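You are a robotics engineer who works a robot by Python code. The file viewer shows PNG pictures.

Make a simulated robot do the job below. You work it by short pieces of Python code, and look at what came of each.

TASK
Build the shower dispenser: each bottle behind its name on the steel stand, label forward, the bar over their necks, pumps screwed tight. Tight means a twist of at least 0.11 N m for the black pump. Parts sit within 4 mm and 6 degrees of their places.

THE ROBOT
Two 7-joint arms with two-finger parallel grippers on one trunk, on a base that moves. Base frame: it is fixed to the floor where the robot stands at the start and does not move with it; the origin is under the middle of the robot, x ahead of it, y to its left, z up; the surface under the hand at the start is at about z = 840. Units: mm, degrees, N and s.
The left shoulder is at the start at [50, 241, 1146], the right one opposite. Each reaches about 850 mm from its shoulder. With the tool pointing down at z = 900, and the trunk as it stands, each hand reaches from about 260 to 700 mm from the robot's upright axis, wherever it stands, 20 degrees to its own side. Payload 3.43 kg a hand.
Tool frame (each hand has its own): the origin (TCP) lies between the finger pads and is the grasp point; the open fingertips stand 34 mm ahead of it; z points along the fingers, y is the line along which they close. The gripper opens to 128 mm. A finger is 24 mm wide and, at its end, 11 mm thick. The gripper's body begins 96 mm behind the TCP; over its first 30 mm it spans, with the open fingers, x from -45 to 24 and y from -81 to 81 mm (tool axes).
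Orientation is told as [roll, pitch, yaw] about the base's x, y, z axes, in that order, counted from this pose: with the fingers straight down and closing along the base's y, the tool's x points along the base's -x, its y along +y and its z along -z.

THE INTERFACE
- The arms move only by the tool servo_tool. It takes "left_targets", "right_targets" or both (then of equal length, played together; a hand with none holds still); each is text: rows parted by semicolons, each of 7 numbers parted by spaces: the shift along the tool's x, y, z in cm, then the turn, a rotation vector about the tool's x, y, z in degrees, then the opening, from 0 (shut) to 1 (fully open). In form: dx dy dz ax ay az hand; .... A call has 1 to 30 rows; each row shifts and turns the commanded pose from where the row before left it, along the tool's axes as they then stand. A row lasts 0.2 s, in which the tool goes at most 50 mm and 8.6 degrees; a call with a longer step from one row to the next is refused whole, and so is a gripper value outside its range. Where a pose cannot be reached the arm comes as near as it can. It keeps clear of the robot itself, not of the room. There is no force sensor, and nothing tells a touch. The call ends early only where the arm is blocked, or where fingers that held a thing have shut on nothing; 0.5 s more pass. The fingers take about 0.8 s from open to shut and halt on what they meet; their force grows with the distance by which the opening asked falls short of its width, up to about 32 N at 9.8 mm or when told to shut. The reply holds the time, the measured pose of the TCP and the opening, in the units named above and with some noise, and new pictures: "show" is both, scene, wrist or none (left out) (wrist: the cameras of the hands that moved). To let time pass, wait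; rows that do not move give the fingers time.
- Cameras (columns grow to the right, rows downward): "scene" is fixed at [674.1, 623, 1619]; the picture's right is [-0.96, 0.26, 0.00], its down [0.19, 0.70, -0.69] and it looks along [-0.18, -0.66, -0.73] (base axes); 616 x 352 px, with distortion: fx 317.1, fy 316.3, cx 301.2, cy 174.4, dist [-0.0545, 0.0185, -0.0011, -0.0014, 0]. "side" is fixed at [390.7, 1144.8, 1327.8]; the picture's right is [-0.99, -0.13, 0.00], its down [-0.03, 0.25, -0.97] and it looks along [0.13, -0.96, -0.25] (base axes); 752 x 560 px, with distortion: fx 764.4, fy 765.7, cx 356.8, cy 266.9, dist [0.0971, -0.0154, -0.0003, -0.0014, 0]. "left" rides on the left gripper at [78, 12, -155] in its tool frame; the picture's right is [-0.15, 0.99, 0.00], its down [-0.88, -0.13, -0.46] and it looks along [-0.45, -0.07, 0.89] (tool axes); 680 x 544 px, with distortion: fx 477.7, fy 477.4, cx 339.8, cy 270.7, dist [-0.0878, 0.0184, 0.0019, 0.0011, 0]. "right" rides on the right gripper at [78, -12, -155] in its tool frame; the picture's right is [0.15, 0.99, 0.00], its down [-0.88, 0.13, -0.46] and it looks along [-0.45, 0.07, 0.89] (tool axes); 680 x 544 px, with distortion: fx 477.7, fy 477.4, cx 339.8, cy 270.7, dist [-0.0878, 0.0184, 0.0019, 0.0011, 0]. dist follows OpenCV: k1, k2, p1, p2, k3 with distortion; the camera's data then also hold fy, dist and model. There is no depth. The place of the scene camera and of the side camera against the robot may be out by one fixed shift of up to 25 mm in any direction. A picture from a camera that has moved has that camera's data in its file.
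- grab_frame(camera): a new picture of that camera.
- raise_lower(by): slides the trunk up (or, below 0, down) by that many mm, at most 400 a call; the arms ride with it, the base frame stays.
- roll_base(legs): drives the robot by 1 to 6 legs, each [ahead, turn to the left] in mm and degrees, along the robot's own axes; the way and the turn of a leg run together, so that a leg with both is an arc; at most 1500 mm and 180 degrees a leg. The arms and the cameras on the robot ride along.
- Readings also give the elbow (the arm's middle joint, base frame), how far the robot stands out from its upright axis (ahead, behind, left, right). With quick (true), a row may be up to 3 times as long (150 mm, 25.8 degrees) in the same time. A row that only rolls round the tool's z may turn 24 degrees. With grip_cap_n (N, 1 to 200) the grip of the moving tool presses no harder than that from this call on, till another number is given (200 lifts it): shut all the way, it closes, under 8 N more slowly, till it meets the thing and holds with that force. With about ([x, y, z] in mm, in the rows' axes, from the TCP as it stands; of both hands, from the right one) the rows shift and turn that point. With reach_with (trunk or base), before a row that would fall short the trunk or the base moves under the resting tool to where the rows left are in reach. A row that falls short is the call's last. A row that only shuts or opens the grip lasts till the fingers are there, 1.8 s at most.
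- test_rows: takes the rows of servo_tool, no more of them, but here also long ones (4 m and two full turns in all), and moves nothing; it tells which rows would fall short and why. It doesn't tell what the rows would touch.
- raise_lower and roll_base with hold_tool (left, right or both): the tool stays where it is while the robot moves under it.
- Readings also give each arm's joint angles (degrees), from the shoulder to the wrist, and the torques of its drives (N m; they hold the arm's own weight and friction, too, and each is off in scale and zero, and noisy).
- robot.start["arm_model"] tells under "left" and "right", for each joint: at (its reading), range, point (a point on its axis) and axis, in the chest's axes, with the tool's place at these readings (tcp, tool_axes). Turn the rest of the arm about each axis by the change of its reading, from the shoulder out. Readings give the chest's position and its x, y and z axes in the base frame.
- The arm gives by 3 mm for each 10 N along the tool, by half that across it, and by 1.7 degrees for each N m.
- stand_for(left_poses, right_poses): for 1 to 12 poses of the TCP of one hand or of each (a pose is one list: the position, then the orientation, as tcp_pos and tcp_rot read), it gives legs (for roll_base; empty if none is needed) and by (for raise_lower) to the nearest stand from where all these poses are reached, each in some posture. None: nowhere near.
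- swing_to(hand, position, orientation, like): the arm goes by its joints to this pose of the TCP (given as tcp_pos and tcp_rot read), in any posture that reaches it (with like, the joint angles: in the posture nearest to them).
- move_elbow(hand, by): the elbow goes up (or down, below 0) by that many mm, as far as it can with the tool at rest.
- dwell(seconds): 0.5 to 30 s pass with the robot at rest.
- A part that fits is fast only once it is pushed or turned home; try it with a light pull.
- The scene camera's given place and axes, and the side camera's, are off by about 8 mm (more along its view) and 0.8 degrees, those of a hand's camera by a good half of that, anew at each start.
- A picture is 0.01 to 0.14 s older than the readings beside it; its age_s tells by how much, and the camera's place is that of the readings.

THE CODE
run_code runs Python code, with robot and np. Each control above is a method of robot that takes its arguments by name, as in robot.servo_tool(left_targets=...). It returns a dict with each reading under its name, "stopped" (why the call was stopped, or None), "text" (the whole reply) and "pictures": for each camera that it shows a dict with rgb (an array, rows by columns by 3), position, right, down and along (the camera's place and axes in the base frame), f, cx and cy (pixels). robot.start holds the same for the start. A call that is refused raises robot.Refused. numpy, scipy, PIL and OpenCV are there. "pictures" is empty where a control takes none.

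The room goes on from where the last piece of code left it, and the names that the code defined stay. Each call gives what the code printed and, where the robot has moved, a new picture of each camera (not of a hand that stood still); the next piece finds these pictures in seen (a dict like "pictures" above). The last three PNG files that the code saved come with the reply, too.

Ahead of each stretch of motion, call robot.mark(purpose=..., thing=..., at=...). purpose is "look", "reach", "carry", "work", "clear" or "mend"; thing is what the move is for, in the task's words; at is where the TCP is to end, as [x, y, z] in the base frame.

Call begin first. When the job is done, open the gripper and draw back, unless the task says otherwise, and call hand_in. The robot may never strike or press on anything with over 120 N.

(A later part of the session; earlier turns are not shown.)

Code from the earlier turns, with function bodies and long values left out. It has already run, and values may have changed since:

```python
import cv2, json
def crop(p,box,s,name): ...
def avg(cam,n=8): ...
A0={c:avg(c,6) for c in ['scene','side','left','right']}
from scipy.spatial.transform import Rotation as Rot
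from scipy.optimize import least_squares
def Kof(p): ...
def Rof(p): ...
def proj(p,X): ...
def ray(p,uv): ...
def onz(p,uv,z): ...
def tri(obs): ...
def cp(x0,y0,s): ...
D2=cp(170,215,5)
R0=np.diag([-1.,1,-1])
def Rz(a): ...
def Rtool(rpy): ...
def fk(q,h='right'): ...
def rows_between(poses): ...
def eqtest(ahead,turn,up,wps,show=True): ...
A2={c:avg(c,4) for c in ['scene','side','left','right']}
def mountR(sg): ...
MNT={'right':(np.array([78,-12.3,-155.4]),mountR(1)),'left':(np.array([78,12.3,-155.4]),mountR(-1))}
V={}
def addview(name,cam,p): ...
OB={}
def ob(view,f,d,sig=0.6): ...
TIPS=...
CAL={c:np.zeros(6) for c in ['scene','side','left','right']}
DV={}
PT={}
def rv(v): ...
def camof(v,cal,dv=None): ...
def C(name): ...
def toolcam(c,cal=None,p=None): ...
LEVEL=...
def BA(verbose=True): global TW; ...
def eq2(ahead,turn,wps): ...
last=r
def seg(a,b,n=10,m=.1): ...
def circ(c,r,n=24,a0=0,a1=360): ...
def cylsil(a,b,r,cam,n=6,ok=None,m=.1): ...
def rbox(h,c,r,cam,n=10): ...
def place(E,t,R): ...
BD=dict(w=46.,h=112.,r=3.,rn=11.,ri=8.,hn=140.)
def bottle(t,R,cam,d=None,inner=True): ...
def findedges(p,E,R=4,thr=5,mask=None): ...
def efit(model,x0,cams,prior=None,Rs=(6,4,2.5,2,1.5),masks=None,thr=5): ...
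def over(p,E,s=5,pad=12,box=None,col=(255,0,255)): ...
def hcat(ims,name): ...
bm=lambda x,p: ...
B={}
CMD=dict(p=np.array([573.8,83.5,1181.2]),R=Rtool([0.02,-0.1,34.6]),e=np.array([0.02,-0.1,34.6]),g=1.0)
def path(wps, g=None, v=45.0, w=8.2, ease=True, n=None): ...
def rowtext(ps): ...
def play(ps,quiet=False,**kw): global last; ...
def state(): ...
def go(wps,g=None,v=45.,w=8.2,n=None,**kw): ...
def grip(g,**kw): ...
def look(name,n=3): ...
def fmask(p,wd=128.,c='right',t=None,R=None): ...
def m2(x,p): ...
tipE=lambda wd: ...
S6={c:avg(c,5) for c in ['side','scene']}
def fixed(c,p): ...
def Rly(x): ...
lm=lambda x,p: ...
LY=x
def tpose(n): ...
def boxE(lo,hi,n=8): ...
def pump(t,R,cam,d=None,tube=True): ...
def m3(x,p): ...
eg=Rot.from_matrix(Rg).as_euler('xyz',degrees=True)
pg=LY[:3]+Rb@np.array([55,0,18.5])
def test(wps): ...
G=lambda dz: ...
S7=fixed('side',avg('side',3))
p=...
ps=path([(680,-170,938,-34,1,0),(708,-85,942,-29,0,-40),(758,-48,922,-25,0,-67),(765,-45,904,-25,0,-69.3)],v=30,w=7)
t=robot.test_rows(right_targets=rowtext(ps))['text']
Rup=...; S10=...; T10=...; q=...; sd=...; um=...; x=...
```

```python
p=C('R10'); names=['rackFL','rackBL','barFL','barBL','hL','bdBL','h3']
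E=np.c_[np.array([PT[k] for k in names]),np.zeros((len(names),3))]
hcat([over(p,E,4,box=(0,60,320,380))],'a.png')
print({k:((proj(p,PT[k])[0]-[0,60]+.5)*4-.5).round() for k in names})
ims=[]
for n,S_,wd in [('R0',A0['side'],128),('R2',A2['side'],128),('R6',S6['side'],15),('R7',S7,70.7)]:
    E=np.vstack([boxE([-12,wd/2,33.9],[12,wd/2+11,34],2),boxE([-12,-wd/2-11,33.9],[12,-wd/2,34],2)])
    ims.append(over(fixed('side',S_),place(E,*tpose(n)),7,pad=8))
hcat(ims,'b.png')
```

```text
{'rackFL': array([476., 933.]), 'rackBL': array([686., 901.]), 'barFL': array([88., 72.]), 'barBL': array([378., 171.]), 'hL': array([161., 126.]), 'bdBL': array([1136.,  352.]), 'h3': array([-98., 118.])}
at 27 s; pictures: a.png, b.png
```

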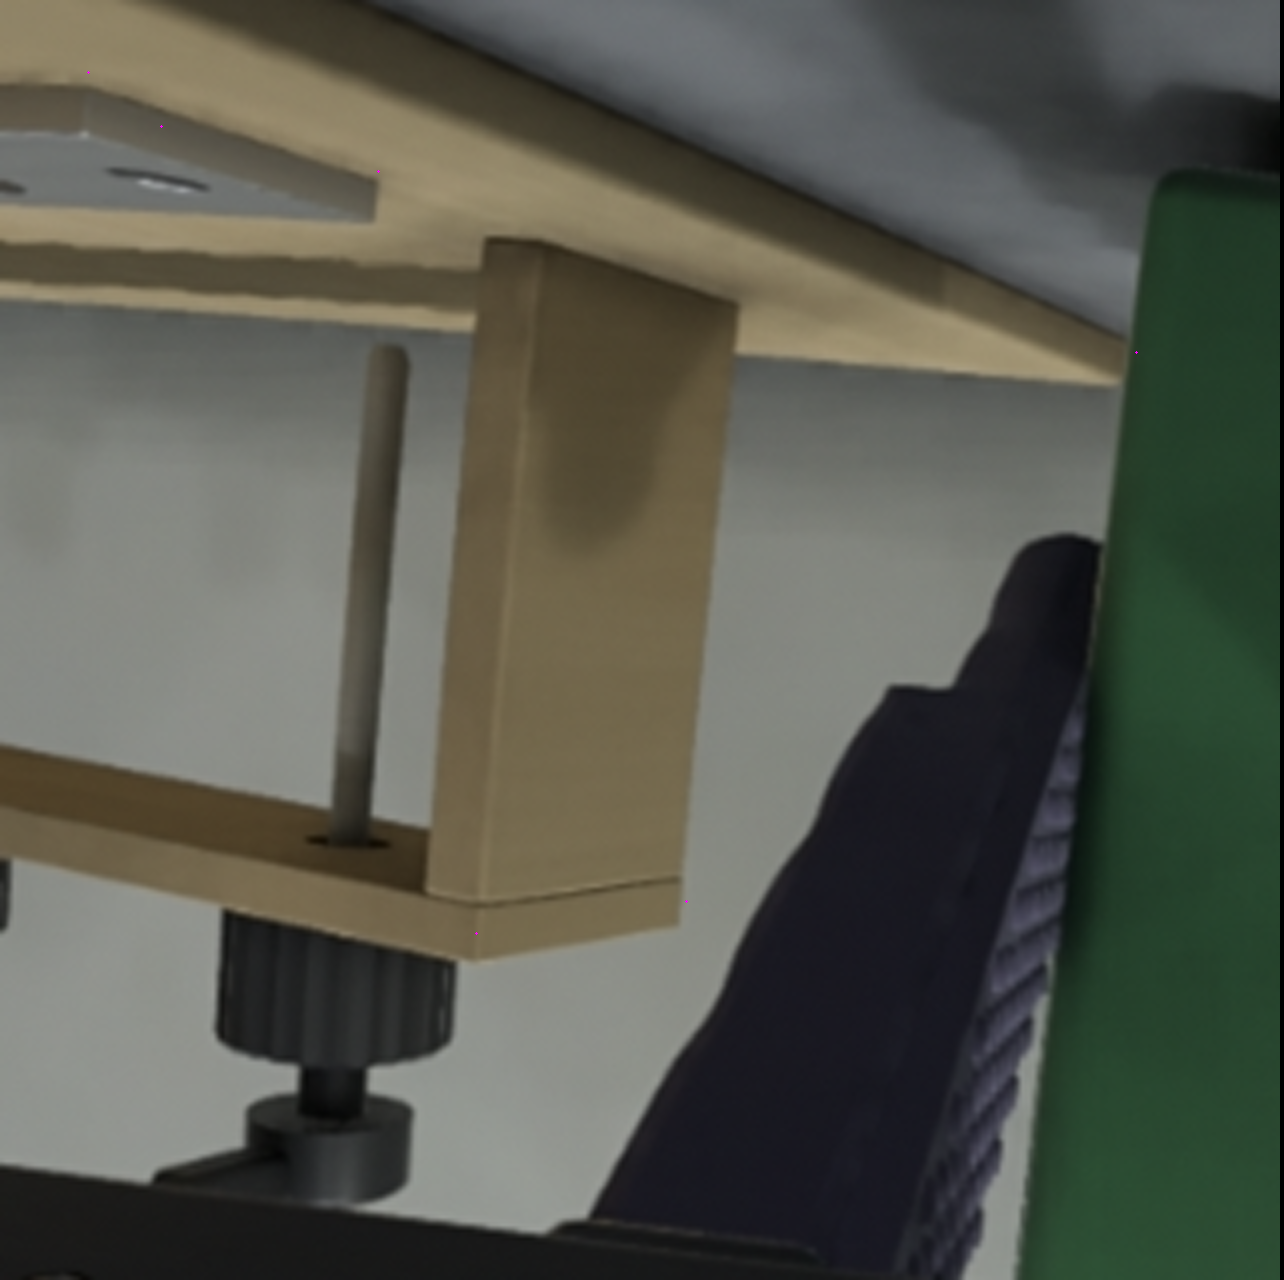

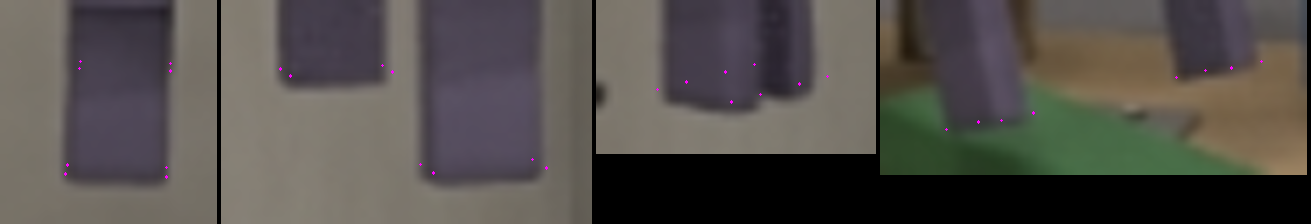

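```python
ob('R10',cp(0,60,4),dict(rackFL=(474,961),rackBL=(679,924),barFL=(86,135),barBL=(374,221),hL=(159,182),legF=(541,240),legB=(738,304)))
ob('R2',cp(0,0,4),dict(legF=(388,738)),.8); ob('side',D2,dict(legF=(339,591),legB=(228,585)),.8)
LEVEL[4]+=['legF','legB']
SX=BA()
for k in ['bdFL','legF','h2','hL','hR','gN','bN','oN','rackFL','postR','postL','shR','shL','plFR']: print(k,PT[k],SX[k])
for k,v in DV.items(): print(k,v[:3],np.round(v[3:],2).tolist())
t_,R_=tpose('R10'); cs=[C('R10'),fixed('side',S10),fixed('scene',T10)]
for sel in ([0],[1,2],[0,1,2]):
    x,sd,q=efit(um,[781,-54.5,848.5,-25.4,0,0],[cs[i] for i in sel],prior=[3,3,3,1,2,2],masks=[[fmask(cs[0],46),None,None][i] for i in sel],Rs=(5,4,3,3,2,2,1.5)); print(sel,x,sd,q)
```

```text
scene [ 1.5 11.5 -6.7] [-0.47, -0.52, 0.18] sd [3.6 2.2 4.6]
side [-7.5  8.8  3.9] [0.19, -0.11, -0.11] sd [2.3 3.2 3. ]
left [ 2.1 -2.9 -2. ] [0.22, 0.28, -0.36] sd [0.8 0.8 1.1]
right [ 0.1  1.7 -4.6] [-0.01, 0.42, 0.13] sd [0.5 0.6 0.8]
tipw 11.51869202520507 rms {'L0': 0.2, 'L1': 0.3, 'L2': 0.32, 'L3': 0.31, 'R0': 0.18, 'R1': 0.18, 'R10': 0.11, 'R2': 0.23, 'R3': 0.31, 'R4': 0.18, 'R5': 0.12, 'R6': 0.26, 'scene': 0.23, 'side': 0.36}
right [ 2.6  0.9  1.8  0.4 -2.4 -0.  -1.9  0.3]
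left [-0.1 -0.3 -0.4  0.1]
bdFL [ 498.3 -115.5  849.2] [0.7 0.8 1. ]
legF [ 787.2 -175.3  849.4] [1.  1.  0.9]
h2 [ 726.1 -284.3  854.5] [0.8 0.8 0.9]
hL [ 736.7 -179.1  854.6] [0.7 0.8 0.9]
hR [ 715.8 -389.7  854.5] [0.8 0.8 0.9]
gN [ 634.1 -297.4  990.5] [0.7 0.6 1. ]
bN [ 638.4 -438.9  990.6] [0.7 0.8 1.1]
oN [ 547.4 -370.2  990.6] [1.3 3.8 1.1]
rackFL [ 785.2 -173.4  943.6] [0.8 0.8 1. ]
postR [589.5 177.1 979.9] [0.8 0.7 1.1]
postL [593.7 388.7 980. ] [1.  1.  1.1]
shR [589.6 176.7 964.8] [0.8 0.7 1.1]
shL [593.9 389.  964.7] [1.  1.  1.1]
plFR [544.8 166.4 848.8] [0.8 0.7 1.2]
L0 [0.6 0.1 0.5] [0.01, -0.04, 0.01]
L1 [-0.2  0.5 -0.4] [0.07, 0.03, 0.01]
L2 [-0.7 -0.4 -0.3] [-0.05, 0.04, 0.0]
R0 [0.4 0.  0.5] [-0.01, -0.02, 0.01]
R1 [-0.1  0.4 -0.3] [0.03, 0.02, 0.01]
R2 [-0.2 -0.   0.2] [-0.01, 0.02, -0.0]
L3 [ 0.7 -0.1  0.3] [-0.01, -0.05, -0.01]
R3 [-0.  -0.3 -0.1] [-0.01, -0.01, -0.02]
R4 [-0.2  0.4  0.1] [0.03, -0.0, -0.02]
R5 [-0.1 -0.6  0.1] [0.0, 0.01, 0.01]
R6 [ 0.3 -0.3  0.3] [-0.04, -0.01, 0.04]
R10 [-0.3  0.2 -1.2] [0.02, -0.0, -0.0]
[0] [779.6 -53.6 847.4 -25.5  -0.3  -1.1] [0.7 0.3 0.2 0.9 0.3 0.7] (26, 0.08)
[1, 2] [778.9 -53.  846.7 -25.3  -0.2  -0.6] [0.5 1.1 0.4 0.9 0.6 0.3] (175, 0.23)
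[0, 1, 2] [779.1 -53.4 847.3 -25.2  -0.1  -0.6] [0.4 0.3 0.1 0.7 0.1 0.2] (188, 0.23)
at 27 s; pictures: none, as the robot has not moved
```

```python
def BA(verbose=True):
    global TW,TG
    names=[k for k in OB if len(OB[k])>=2]; used=sorted({v for k in names for v in OB[k]}); hv=[v for v in used if V[v]['cam'] in MNT]; cams=list(CAL)
    X0=[PT[k] if k in PT else tri([(C(v),o[0]) for v,o in OB[k].items()])[0] for k in names]
    x0=np.r_[np.concatenate([CAL[c] for c in cams]),np.concatenate([DV.get(v,np.zeros(6)) for v in hv]),np.ravel(X0),11.5,0.5]
    idx={v:[i for i,k in enumerate(names) if v in OB[k]] for v in used}
    uv={v:np.array([OB[names[i]][v][0] for i in idx[v]]) for v in used}; sg={v:np.array([OB[names[i]][v][1] for i in idx[v]])[:,None] for v in used}
    def un(x):
        return {c:x[6*i:6*i+6] for i,c in enumerate(cams)},{v:x[24+6*i:30+6*i] for i,v in enumerate(hv)},x[24+6*len(hv):-2].reshape(-1,3),x[-2:]
    def res(x):
        cal,dv,X,w=un(x); o=[[w[1]/1.5]]
        for v in used: o.append(((proj(camof(V[v],cal[V[v]['cam']],dv.get(v)),X[idx[v]])-uv[v])/sg[v]).ravel())
        for c in cams: o.append(cal[c]/(np.array([3,3,3,.4,.4,.4]) if c in MNT else np.array([15,15,15,.7,.7,.7])))
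        for v in hv: o.append(dv[v]/np.array([.7,.7,.7,.07,.07,.07]))
        for c,l in TIPS.items():
            o.append(((proj(toolcam(c,cal[c]),[[s[0]*w[0],s[1]*(64+w[1]),34] for s,_ in l])-np.array([u for _,u in l]))/1.5).ravel())
        for g in LEVEL:
            z=np.array([X[names.index(k),2] for k in g if k in names]); o.append((z-z.mean())/.3)
        return np.concatenate(o)
    s=least_squares(res,x0,loss='soft_l1',f_scale=2,x_scale='jac',max_nfev=15)
    cal,dv,X,(TW,TG)=un(s.x); CAL.update(cal); DV.update(dv); PT.update(dict(zip(names,X)))
    sd=np.sqrt(np.diag(np.linalg.inv(s.jac.T@s.jac))); _,_,SX,_=un(sd)
    if verbose:
        for i,c in enumerate(cams): print(c,CAL[c][:3],np.round(CAL[c][3:],2).tolist(),'sd',sd[6*i:6*i+3])
        print('tip',round(TW,2),round(TG,2),'rms',{v:round(float(np.sqrt(np.mean((proj(C(v),X[idx[v]])-uv[v])**2))),2) for v in used})
    return dict(zip(names,SX))
SX=BA()
for k in ['bdFL','h2','gN','bN','rackFL','shR','shL','plFR']: print(k,PT[k],SX[k])
p=C('R10'); f=cp(0,60,4); a,b=PT['bdFL'],PT['bdBL']; n=np.cross(b-a,[0,0,1.])
for uv in [(362,0),(1122,340),(178,0),(1122,386)]:
    d=ray(p,f(*uv)); print(p['position']+d*((a-p['position'])@n)/(d@n))
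cs=[C('R10'),fixed('side',S10),fixed('scene',T10)]
x,sd,q=efit(um,[779,-53.4,847.3,-25.4,0,0],cs,prior=[3,3,3,1,2,2],masks=[fmask(cs[0],46),None,None],Rs=(3,3,2,2,1.5)); print(x,sd,q,tpose('R10')[0])
```

```text
scene [ 1.  10.9 -5.6] [-0.48, -0.52, 0.16] sd [3.6 2.2 4.6]
side [-8.3  8.5  5.7] [0.15, -0.12, -0.13] sd [2.2 3.2 3. ]
left [ 2.6 -3.9 -3.2] [0.25, 0.35, -0.36] sd [0.8 0.8 1.2]
right [ 0.4  1.6 -5.9] [0.03, 0.43, 0.12] sd [0.5 0.5 0.8]
tip 11.59 1.24 rms {'L0': 0.2, 'L1': 0.29, 'L2': 0.32, 'L3': 0.3, 'R0': 0.18, 'R1': 0.18, 'R10': 0.09, 'R2': 0.23, 'R3': 0.32, 'R4': 0.17, 'R5': 0.12, 'R6': 0.27, 'scene': 0.23, 'side': 0.35}
bdFL [ 497.8 -115.6  850. ] [0.7 0.7 0.9]
h2 [ 725.7 -284.5  855.3] [0.7 0.8 0.8]
gN [ 633.7 -297.6  991.5] [0.6 0.6 1. ]
bN [ 638.1 -439.1  991.6] [0.7 0.7 1. ]
rackFL [ 784.8 -173.4  944.7] [0.7 0.8 0.8]
shR [589.1 176.4 966. ] [0.8 0.6 1.1]
shL [593.4 388.6 965.9] [1.  1.  1.1]
plFR [544.3 166.2 849.9] [0.8 0.7 1.2]
[ 721.4 -132.4  842.6]
[ 885.8 -144.8  843.1]
[ 702.9 -131.   848.7]
[ 888.  -144.9  850.5]
[778.3 -53.  848.1 -25.1  -0.1  -0.5] [0.3 0.3 0.1 0.7 0.1 0.2] (195, 0.21) [765.1 -46.6 904.4]
at 27 s; pictures: none, as the robot has not moved
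```

```python
go([(765,-45,898.7,-25,0,-68.9)],v=3)
grip(72/128,quiet=True)
robot.mark(purpose="mend",thing="shampoo bottle",at=[778,-53,946])
ps=path([(772,-48.5,930,-25.1,0,-35),(778.2,-51.6,944,-25.2,0,0)],v=30,w=8)
t=robot.test_rows(right_targets=rowtext(ps))['text']; print(len(ps),t)
if t.startswith('every'):
    play(ps); look('R11'); p=C('R11')
    x,sd,q=efit(bm,[778.3,-53,843.3,-25.2],[p],prior=[3,3,3,3],masks=[fmask(p,72)],Rs=(5,4,3,2,2,1.5)); print(x,sd,q,V['R11']['t'])
    hcat([over(p,bm(x,p),2)],'a.png')
```

```text
t 28.0 cmd [765.  -45.  898.7] [  0.  -68.9 -25. ] d [ 0.5 -1.6 -1.7] [ 0.3 -0.4 -0.3] w 47.1 q [77.7, 44.1, -123.2, 105.9, -160.5, 107.1, -38.6] tq [13.44, 1.08, 3.18, 0.37, -0.7, 0.96, -0.05] chest z 1226.1
10 every row is in reach
t 31.2 cmd [778.2 -51.6 944. ] [  0.    0.  -25.2] d [ 0.6 -2.1 -1.2] [ 0.   0.3 -0.1] w 72.0 q [91.1, 64.7, -100.2, 85.3, -88.4, 80.9, -99.6] tq [12.85, 0.74, 5.3, -0.19, -0.01, -0.05, -0.06] chest z 1226.1
R11 cam-derived minus cmd [ 1.  -0.7 -0.8] [0.16, 0.26, -0.1]
[778.9 -52.1 840.3 -24.3] [0.1 0.1 0.2 0.2] (135, 0.34) [779.2 -52.3 943.2]
at 31 s; pictures: scene, right, side, a.png
```

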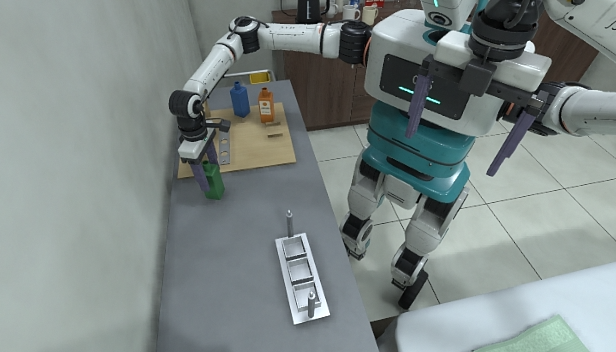

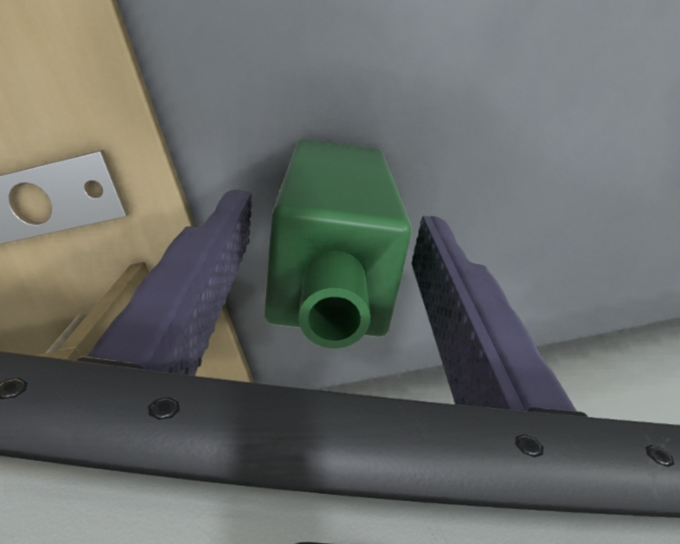

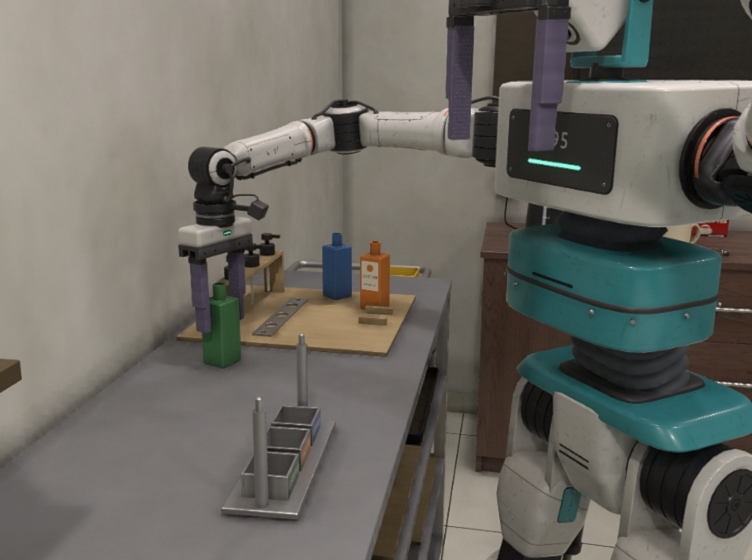

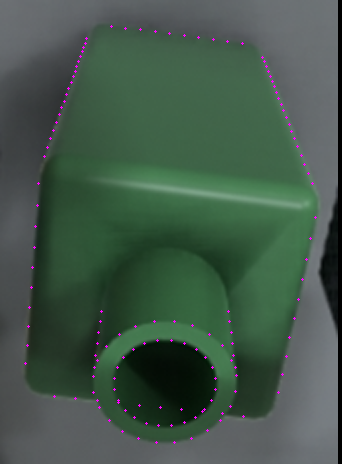

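```python
grip(0); look('R12')
robot.mark(purpose="carry",thing="shampoo bottle",at=[592,348,952])
go([(777,-49,964,-25.5)],v=10); look('R13')
def inhand(n,wd=46,x0=(0,0,102,0,0,0)):
    p=toolcam('right',p=V[n]['p']); p.pop('sm',None)
    m=lambda x,p:bottle(np.array(x[:3]),R0@Rup(x),p['position'])
    x,sd,q=efit(m,x0,[p],prior=[3,1,3,1,2,.5],masks=[fmask(p,wd)],Rs=(4,3,2,2,1.5)); print(n,'in hand',np.round(x,2).tolist(),sd,q); return x
inhand('R12');inhand('R13')
hcat([V['R12']['p']['rgb'][100:400,200:470],V['R13']['p']['rgb'][100:400,200:470]],'a.png')
```

```text
t 32.4 cmd [778.2 -51.6 944. ] [  0.    0.  -25.2] d [ 0.1 -1.6 -1.2] [ 0.1  0.  -0.1] w 47.2 q [91.1, 64.8, -100.2, 85.7, -88.8, 80.8, -99.2] tq [12.95, 0.23, 5.29, -0.29, 0.1, 0.03, -0.09] chest z 1226.1
R12 cam-derived minus cmd [ 0.2 -0.8 -2.1] [0.02, -0.09, -0.03]
t 33.5 cmd [777. -49. 964.] [  0.    0.  -25.5] d [ 0.5 -1.5 -2. ] [0.1 0.  0.2] w 47.2 q [93.0, 64.9, -99.0, 86.2, -88.3, 83.7, -98.9] tq [13.53, -0.34, 5.61, -0.32, 0.13, 0.06, -0.06] chest z 1226.1
R13 cam-derived minus cmd [ 1.2 -0.  -0.5] [0.16, -0.02, 0.18]
R12 in hand [-0.53, -0.81, 103.36, 0.29, -0.26, 0.11] [0.1 0.2 0.3 0.4 0.1 0.1] (102, 0.33)
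R13 in hand [-0.51, -0.94, 103.21, 0.2, -0.32, 0.08] [0.1 0.2 0.3 0.4 0.1 0.1] (99, 0.24)
at 34 s; pictures: scene, right, side, a.png
```

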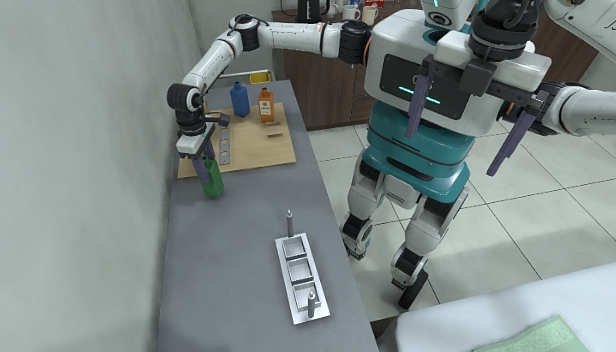

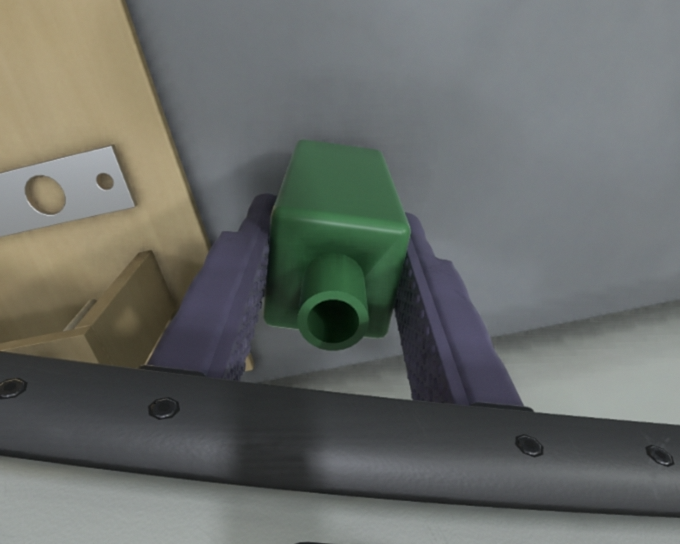

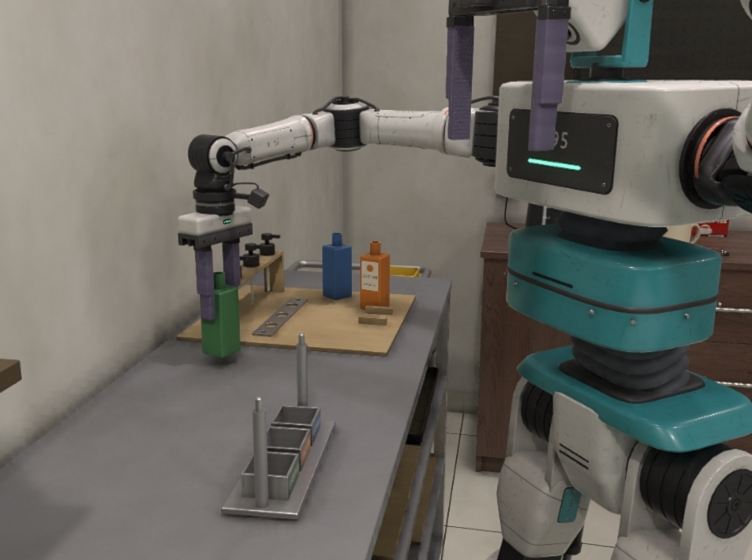

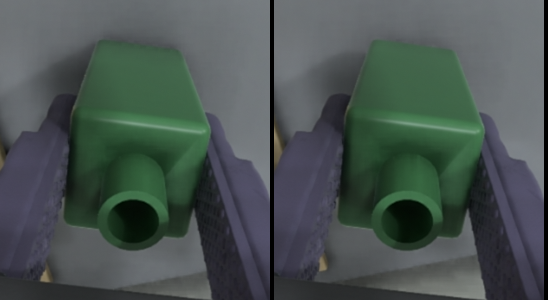

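```python
PK=lambda i:np.mean([PT['p%d'%i+s] for s in ['FR','FL','BL','BR']],0)
print(PK(1),PK(2),PK(3))
ps=path([(738,190,995,-70),(685,330,1005,-90),(635,346.5,1003,-91.2),(592,348.5,993,-91.2)],v=36,w=7)
t=robot.test_rows(right_targets=rowtext(ps))['text']; print(len(ps),t)
if t.startswith('every'):
    play(ps); look('R14'); inhand('R14'); addview('L14','left',avg('left',3)); S14=avg('side',3)
    crop(V['R14']['p'],(190,0,490,300),4,'a.png')
```

```text
[589.4 216.3 880. ] [590.8 282.2 880. ] [592.1 348.  880. ]
15 every row is in reach
t 37.0 cmd [592.  348.5 993. ] [  0.    0.  -91.2] d [ 0.3 -1.1 -0.9] [0.1 0.2 0.3] w 47.2 q [93.4, -0.8, -96.6, 51.9, -83.3, 86.8, -2.1] tq [18.08, 0.22, 4.21, -1.06, 0.21, 0.08, -0.16] chest z 1225.9
R14 cam-derived minus cmd [ 1.1 -3.5  1.8] [0.04, -0.18, 0.26]
R14 in hand [-0.37, -0.39, 102.52, 0.04, -0.08, -0.05] [0.2 0.2 0.4 0.4 0.1 0.1] (89, 0.31)
at 37 s; pictures: scene, right, side, a.png
```

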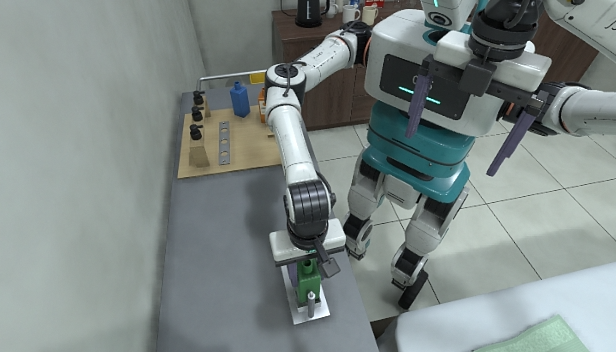

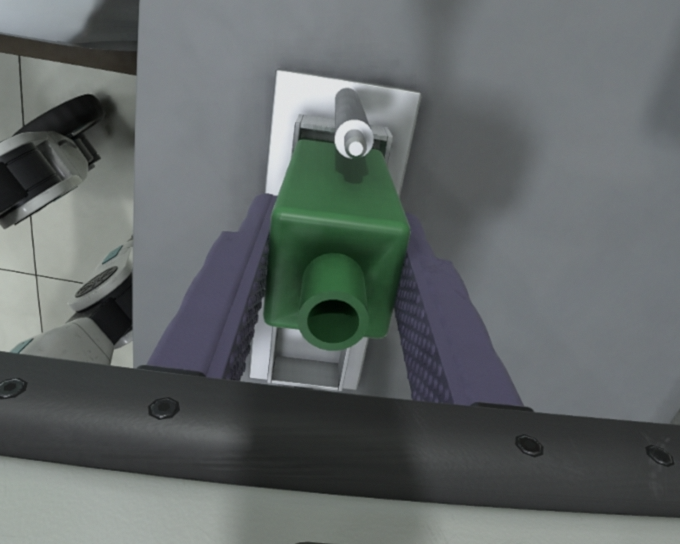

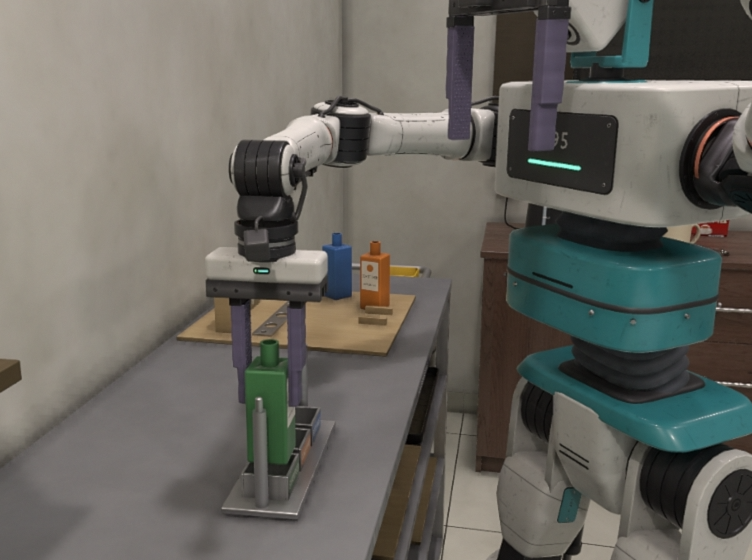

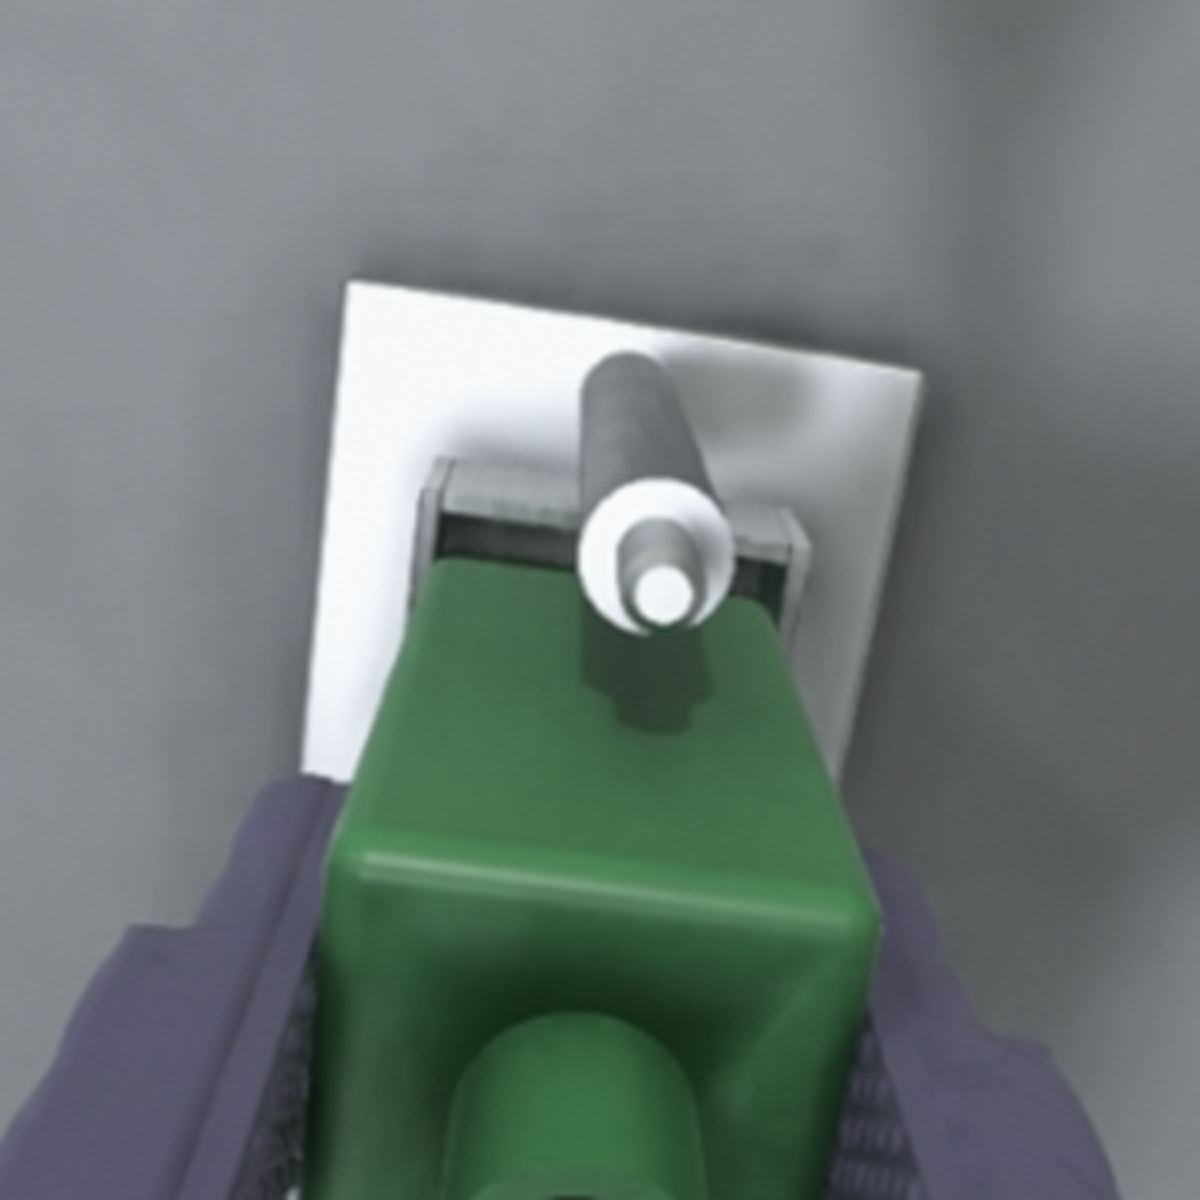

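```python
ob('R14',cp(190,0,4),dict(plFL=(348,281),plBL=(922,372),p3FL=(419,490),p3BL=(811,547),shL=(657,556),postL=(663,595)))
for n,v in V.items():
    if 'read' in v and 'fused' not in v: v['t']=(v['t']+v['read'])/2; v['fused']=1
def look(name,n=3):
    addview(name,'right',avg('right',n)); v=V[name]; v['cmd']=dict(CMD); v['read']=np.array(last['right_tcp_pos']); v['fused']=1
    v['t']=(v['t']+v['read'])/2; v['R']=Rot.from_matrix([v['R'],Rtool(last['right_tcp_rot'])]).mean().as_matrix()
    print(name,'pose minus cmd',v['t']-CMD['p'],np.round(Rot.from_matrix(v['R']@CMD['R'].T).as_rotvec(degrees=True),2).tolist())
SX=BA(); print(DV['R14'],PK(1),PK(2),PK(3),PT['shL'],PT['shR'],PT['postL'],PT['plFL'])
SD=dict(pw=44.,pl=117.,po=27.7,pi=25.3,ph=30.,py=106.,pr=7.5,sh=116.,pitch=66.)
def rect(cx,cy,a,b,z,n=8):
    P=[(cx-a,cy-b,z),(cx+a,cy-b,z),(cx+a,cy+b,z),(cx-a,cy+b,z)]
    return np.vstack([seg(P[i],P[(i+1)%4],n,.05) for i in range(4)])
def stand(t,R,cam,d=None):
    d=d or SD; c=R.T@(cam-t); o=[rect(0,0,d['pw'],d['pl'],0,24)]
    for i in (-1,0,1): o+=[rect(0,i*d['pitch'],d['po'],d['po'],d['ph'],12),rect(0,i*d['pitch'],d['pi'],d['pi'],d['ph'],12)]
    for s in (1,-1): o+=[circ([0,s*d['py'],d['sh']],d['pr'],20),cylsil([0,s*d['py'],0],[0,s*d['py'],d['sh']],d['pr'],c,8)]
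    return place(np.vstack(o),t,R)
def hullmask(p,P,grow=2):
    m=np.zeros(p['rgb'].shape[:2],np.uint8); cv2.fillConvexPoly(m,cv2.convexHull(np.round(proj(p,P)).astype(np.int32)),1)
    return cv2.dilate(m,np.ones((2*grow+1,2*grow+1),np.uint8))>0
def bmask(p,t,R):
    return hullmask(p,place(boxE([-23.5,-23.5,1],[23.5,23.5,114],2),t,R)[:,:3])|hullmask(p,place(np.vstack([circ([0,0,115],11),circ([0,0,142],11)]),t,R)[:,:3])
xi=inhand('R14'); t_,R_=tpose('R14'); bt=t_+R_@xi[:3]; bR=R_@R0@Rup(xi); print('tool',t_,'bottle base',bt,Rot.from_matrix(bR).as_euler('xyz',degrees=True))
p=C('R14'); ks=['pw','pl','po','pi','pr']
sm2=lambda x,p:stand(np.array(x[:3]),Rz(x[3]),p['position'],{**SD,**dict(zip(ks,x[4:]))})
x,sd,q=efit(sm2,[*PK(2)[:2],PK(2)[2]-30,-1.2]+[SD[k] for k in ks],[p],prior=[2,2,1,1,.5,.5,.5,.5,.5],masks=[fmask(p,46)|bmask(p,bt,bR)],Rs=(2,2,1.5,1.5)); print(np.round(x,2).tolist(),sd,q)
print('pocket3',x[:3]+Rz(x[3])@[0,66,0])
hcat([over(p,sm2(x,p),3)],'a.png')
for c in [fixed('side',S14),C('L14')]:
    print(efit(um,[*bt,-91.2,0,0],[c],prior=[1,1,.5,.3,.2,.2],masks=[fmask(c,128,'left') if c['f']==477.7 else None],Rs=(2.5,2,1.5)))
```

```text
scene [ 2.3  9.9 -5. ] [-0.56, -0.46, 0.22] sd [3.5 1.9 4.4]
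side [-6.5  9.2  7. ] [0.09, -0.06, -0.09] sd [1.9 2.7 2.7]
left [ 2.4 -4.1 -2.6] [0.19, 0.34, -0.27] sd [0.7 0.8 1.1]
right [ 0.4  1.5 -5.3] [-0.03, 0.39, 0.19] sd [0.5 0.5 0.8]
tip 11.56 1.13 rms {'L0': 0.21, 'L1': 0.29, 'L2': 0.3, 'L3': 0.33, 'R0': 0.17, 'R1': 0.18, 'R10': 0.09, 'R14': 0.18, 'R2': 0.23, 'R3': 0.33, 'R4': 0.19, 'R5': 0.12, 'R6': 0.25, 'scene': 0.23, 'side': 0.36}
[-0.6  0.4 -0.2 -0.   0.   0. ] [590.3 216.2 879.6] [591.8 282.  879.6] [593.3 348.  879.6] [594.5 388.2 965.8] [589.8 176.2 965.8] [594.4 387.8 981. ] [550.4 400.2 849.7]
R14 in hand [-0.65, -0.55, 103.14, 0.06, -0.07, -0.08] [0.2 0.2 0.3 0.4 0.1 0.1] (90, 0.27)
tool [592.1 346.6 993.2] bottle base [591.8 346.  890.1] [  0.1  -0.  -90.9]
[591.8, 282.17, 849.72, -1.39, 44.18, 117.39, 27.53, 25.2, 7.47] [0.1 0.2 0.4 0.  0.1 0.2 0.1 0.1 0.1] (136, 0.15)
pocket3 [593.4 348.1 849.7]
(array([591.9, 346.3, 889.7, -91.1,  -0. ,  -0. ]), array([0.3, 0.8, 0.3, 0.3, 0.2, 0.1]), (86, 0.24))
(array([591.2, 345.8, 890. , -91.2,   0.1,   0.1]), array([0.4, 0.3, 0.5, 0.3, 0.1, 0.2]), (64, 0.34))
at 37 s; pictures: a.png
```

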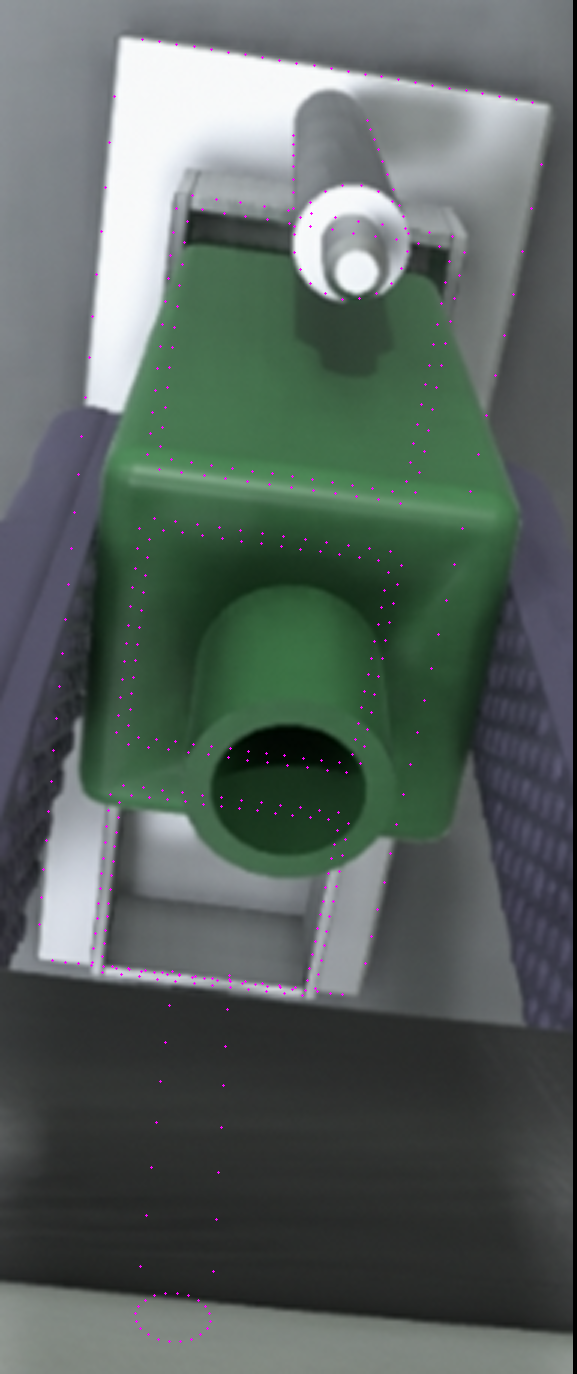

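```python
SD.update(pw=44.1,pl=117.3,po=27.55,pi=25.2); ST=np.array([591.8,282.1,849.7,-1.35])
go([(593.5,350.4,987,-91.6),(593.6,350.5,976,-91.65)],v=5); look('R15'); x1=inhand('R15',x0=xi)
def locate(n,held=None,wd=46,extra=()):
    p=C(n); mk=fmask(p,wd); t_,R_=tpose(n)
    if held is not None: mk|=bmask(p,t_+R_@held[:3],R_@R0@Rup(held))
    for e in extra: mk|=bmask(p,e[:3],Rz(e[3]))
    x,sd,q=efit(lambda x,p:stand(np.array(x[:3]),Rz(x[3]),p['position']),ST,[p],prior=[3,3,4,1],masks=[mk],Rs=(3,2.5,2,1.5,1.5))
    print(n,'stand seen minus known',np.round(x-ST,2).tolist(),q,'true tool',t_-(x-ST)[:3]); return x
xs=locate('R15',x1)
if abs(x1[2]-xi[2])<1.5 and abs(V['R15']['t'][2]-976)<2.5:
    go([(593.6,350.5,952.6,-91.65)],v=8); look('R16'); x1=inhand('R16',x0=xi); xs=locate('R16',x1)
```

```text
t 38.3 cmd [593.6 350.5 976. ] [  0.    0.  -91.7] d [ 0.3 -0.8 -1.5] [0.1 0.2 0.4] w 47.2 q [91.6, -1.6, -97.3, 50.2, -84.1, 85.3, -2.5] tq [18.73, 0.62, 3.65, -0.76, 0.01, -0.09, -0.06] chest z 1225.9
R15 pose minus cmd [ 1.3 -1.2 -1.3] [0.11, -0.11, 0.31]
R15 in hand [-0.26, -0.85, 102.99, -0.16, -0.18, 0.05] [0.2 0.2 0.4 0.4 0.1 0.1] (85, 0.31)
R15 stand seen minus known [0.58, 0.9, -0.62, 0.11] (109, 0.22) true tool [594.3 348.4 975.3]
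t 39.5 cmd [593.6 350.5 952.6] [  0.    0.  -91.7] d [ 0.  -0.4  0.1] [0.1 0.2 0.4] w 47.2 q [89.6, -1.9, -98.3, 49.8, -85.1, 83.4, -2.5] tq [16.81, 0.8, 3.02, -0.94, 0.25, -0.02, -0.16] chest z 1226.0
R16 pose minus cmd [ 0.6 -1.8  0.3] [0.11, -0.1, 0.32]
R16 in hand [-1.13, -0.63, 102.08, 0.37, -0.07, -0.49] [0.2 0.2 0.4 0.5 0.1 0.1] (80, 0.27)
R16 stand seen minus known [0.6, 0.3, 0.09, 0.2] (105, 0.17) true tool [593.6 348.4 952.9]
at 40 s; pictures: scene, right, side
```

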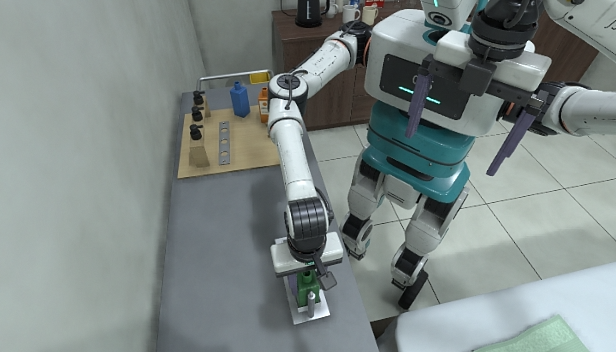

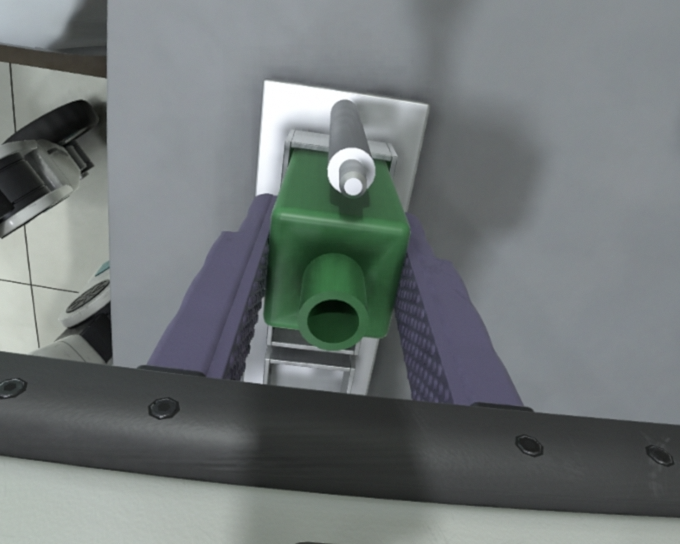

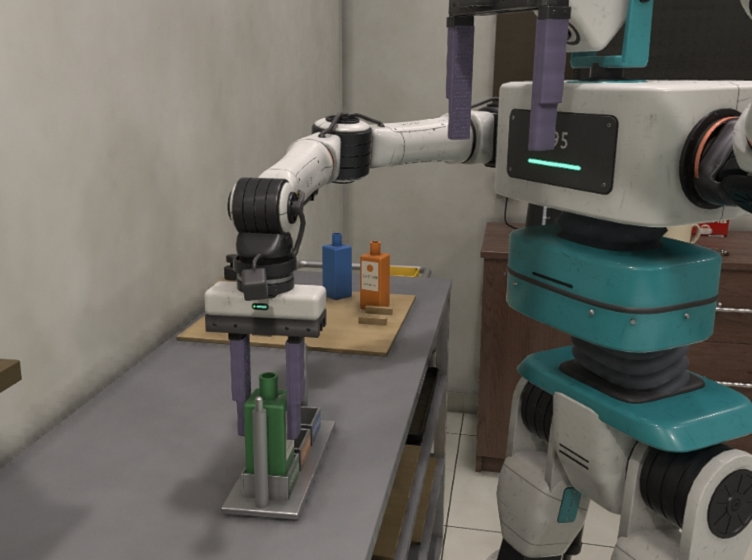

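```python
def m4(x,p):
    d=dict(zip(['w','h','r','rn','ri','hn'],x[10:]))
    return np.vstack([bottle(np.r_[x[3*i:3*i+2],x[9]],Rz(x[3*i+2]),p['position'],d,p['f']==477.7) for i in range(3)])
cs=[C('R4'),C('R5'),C('R1'),C('side'),C('scene')]
x,sd,q=efit(m4,[*PT['gN'][:2],-4.7,*PT['bN'][:2],47,547.5,-368,72,849.7,47.6,115,4,10.9,7.7,141.5],cs,prior=[3,3,5]*3+[2,2,3,1,.3,.3,3],masks=[fmask(cs[0]),fmask(cs[1],80),fmask(cs[2]),None,None],Rs=(4,3,2.5,2,2,1.5))
print(np.round(x,2).tolist(),sd,q); XB=x
hcat([over(cs[0],m4(x,cs[0]),2,box=(280,0,640,260)),over(cs[1],m4(x,cs[1]),2,box=(0,0,420,360))],'a.png')
```

```text
[634.12, -297.89, -4.41, 638.26, -439.33, 47.02, 547.44, -368.99, 69.96, 849.51, 47.9, 114.85, 4.39, 10.82, 7.78, 140.9] [0.  0.  0.2 0.1 0.1 0.2 0.  0.1 0.2 0.2 0.1 0.3 0.2 0.  0.  0.2] (1190, 0.2)
at 40 s; pictures: a.png
```

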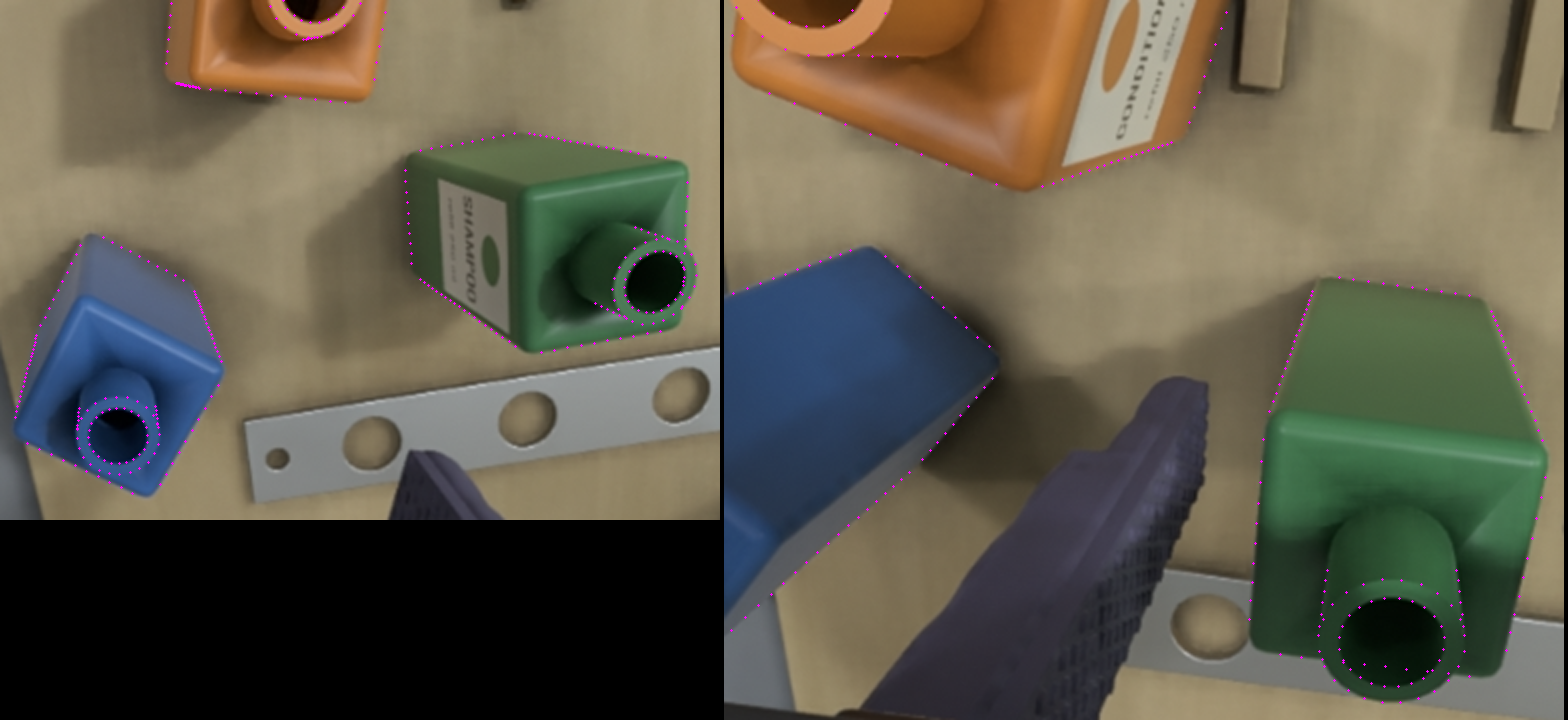

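```python
BD.update(w=47.9,h=114.9,r=4.3,rn=10.85,ri=7.78,hn=141); B['o']=np.array([547.4,-369,849.5,70.]);B['b']=np.array([638.3,-439.3,849.5,47.])
CMD['p']=CMD['p']+[0.4,-1.5,-0.5]
def gochk(wps,g=None,v=45.,w=8.2,**kw):
    ps=path(wps,g,v,w); sub=ps if len(ps)<=30 else ps[::-1][::2][::-1]
    t=robot.test_rows(right_targets=rowtext(sub))['text']
    assert t.startswith('every'),t
    return play(ps,**kw)
robot.mark(purpose="clear",thing="shampoo bottle",at=[594,349,952])
grip(76/128,quiet=True)
robot.mark(purpose="reach",thing="conditioner bottle",at=[547,-369,952])
gochk([(593.6,330,1020,-91.6),(602,230,1052,-102),(630,-60,1060,-150),(560,-345,1052,-196),(547.4,-369,1015,-200),(547.4,-369,951,-200)]); look('R17')
p=C('R17'); x,sd,q=efit(bm,B['o'],[p],prior=[3,3,3,3],masks=[fmask(p,76)],Rs=(5,4,3,2,2,1.5)); print(x,sd,q,V['R17']['t'])
```

```text
t 45.1 cmd [ 547.4 -369.   951. ] [   0.    0. -200.] d [-0.6  1.5  0.5] [0.1 0.  0.2] w 76.2 q [89.0, 138.1, -98.3, 123.6, -94.3, 82.3, 40.3] tq [-4.15, 1.12, 4.82, 0.38, 0.02, 0.09, -0.05] chest z 1227.6
R17 pose minus cmd [-0.4  0.7 -0.3] [-0.02, 0.06, 0.12]
[ 547.3 -368.3  850.1   70.9] [0.1 0.  0.2 0.2] (125, 0.29) [ 547.  -368.3  950.7]
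at 45 s; pictures: scene, right, side
```

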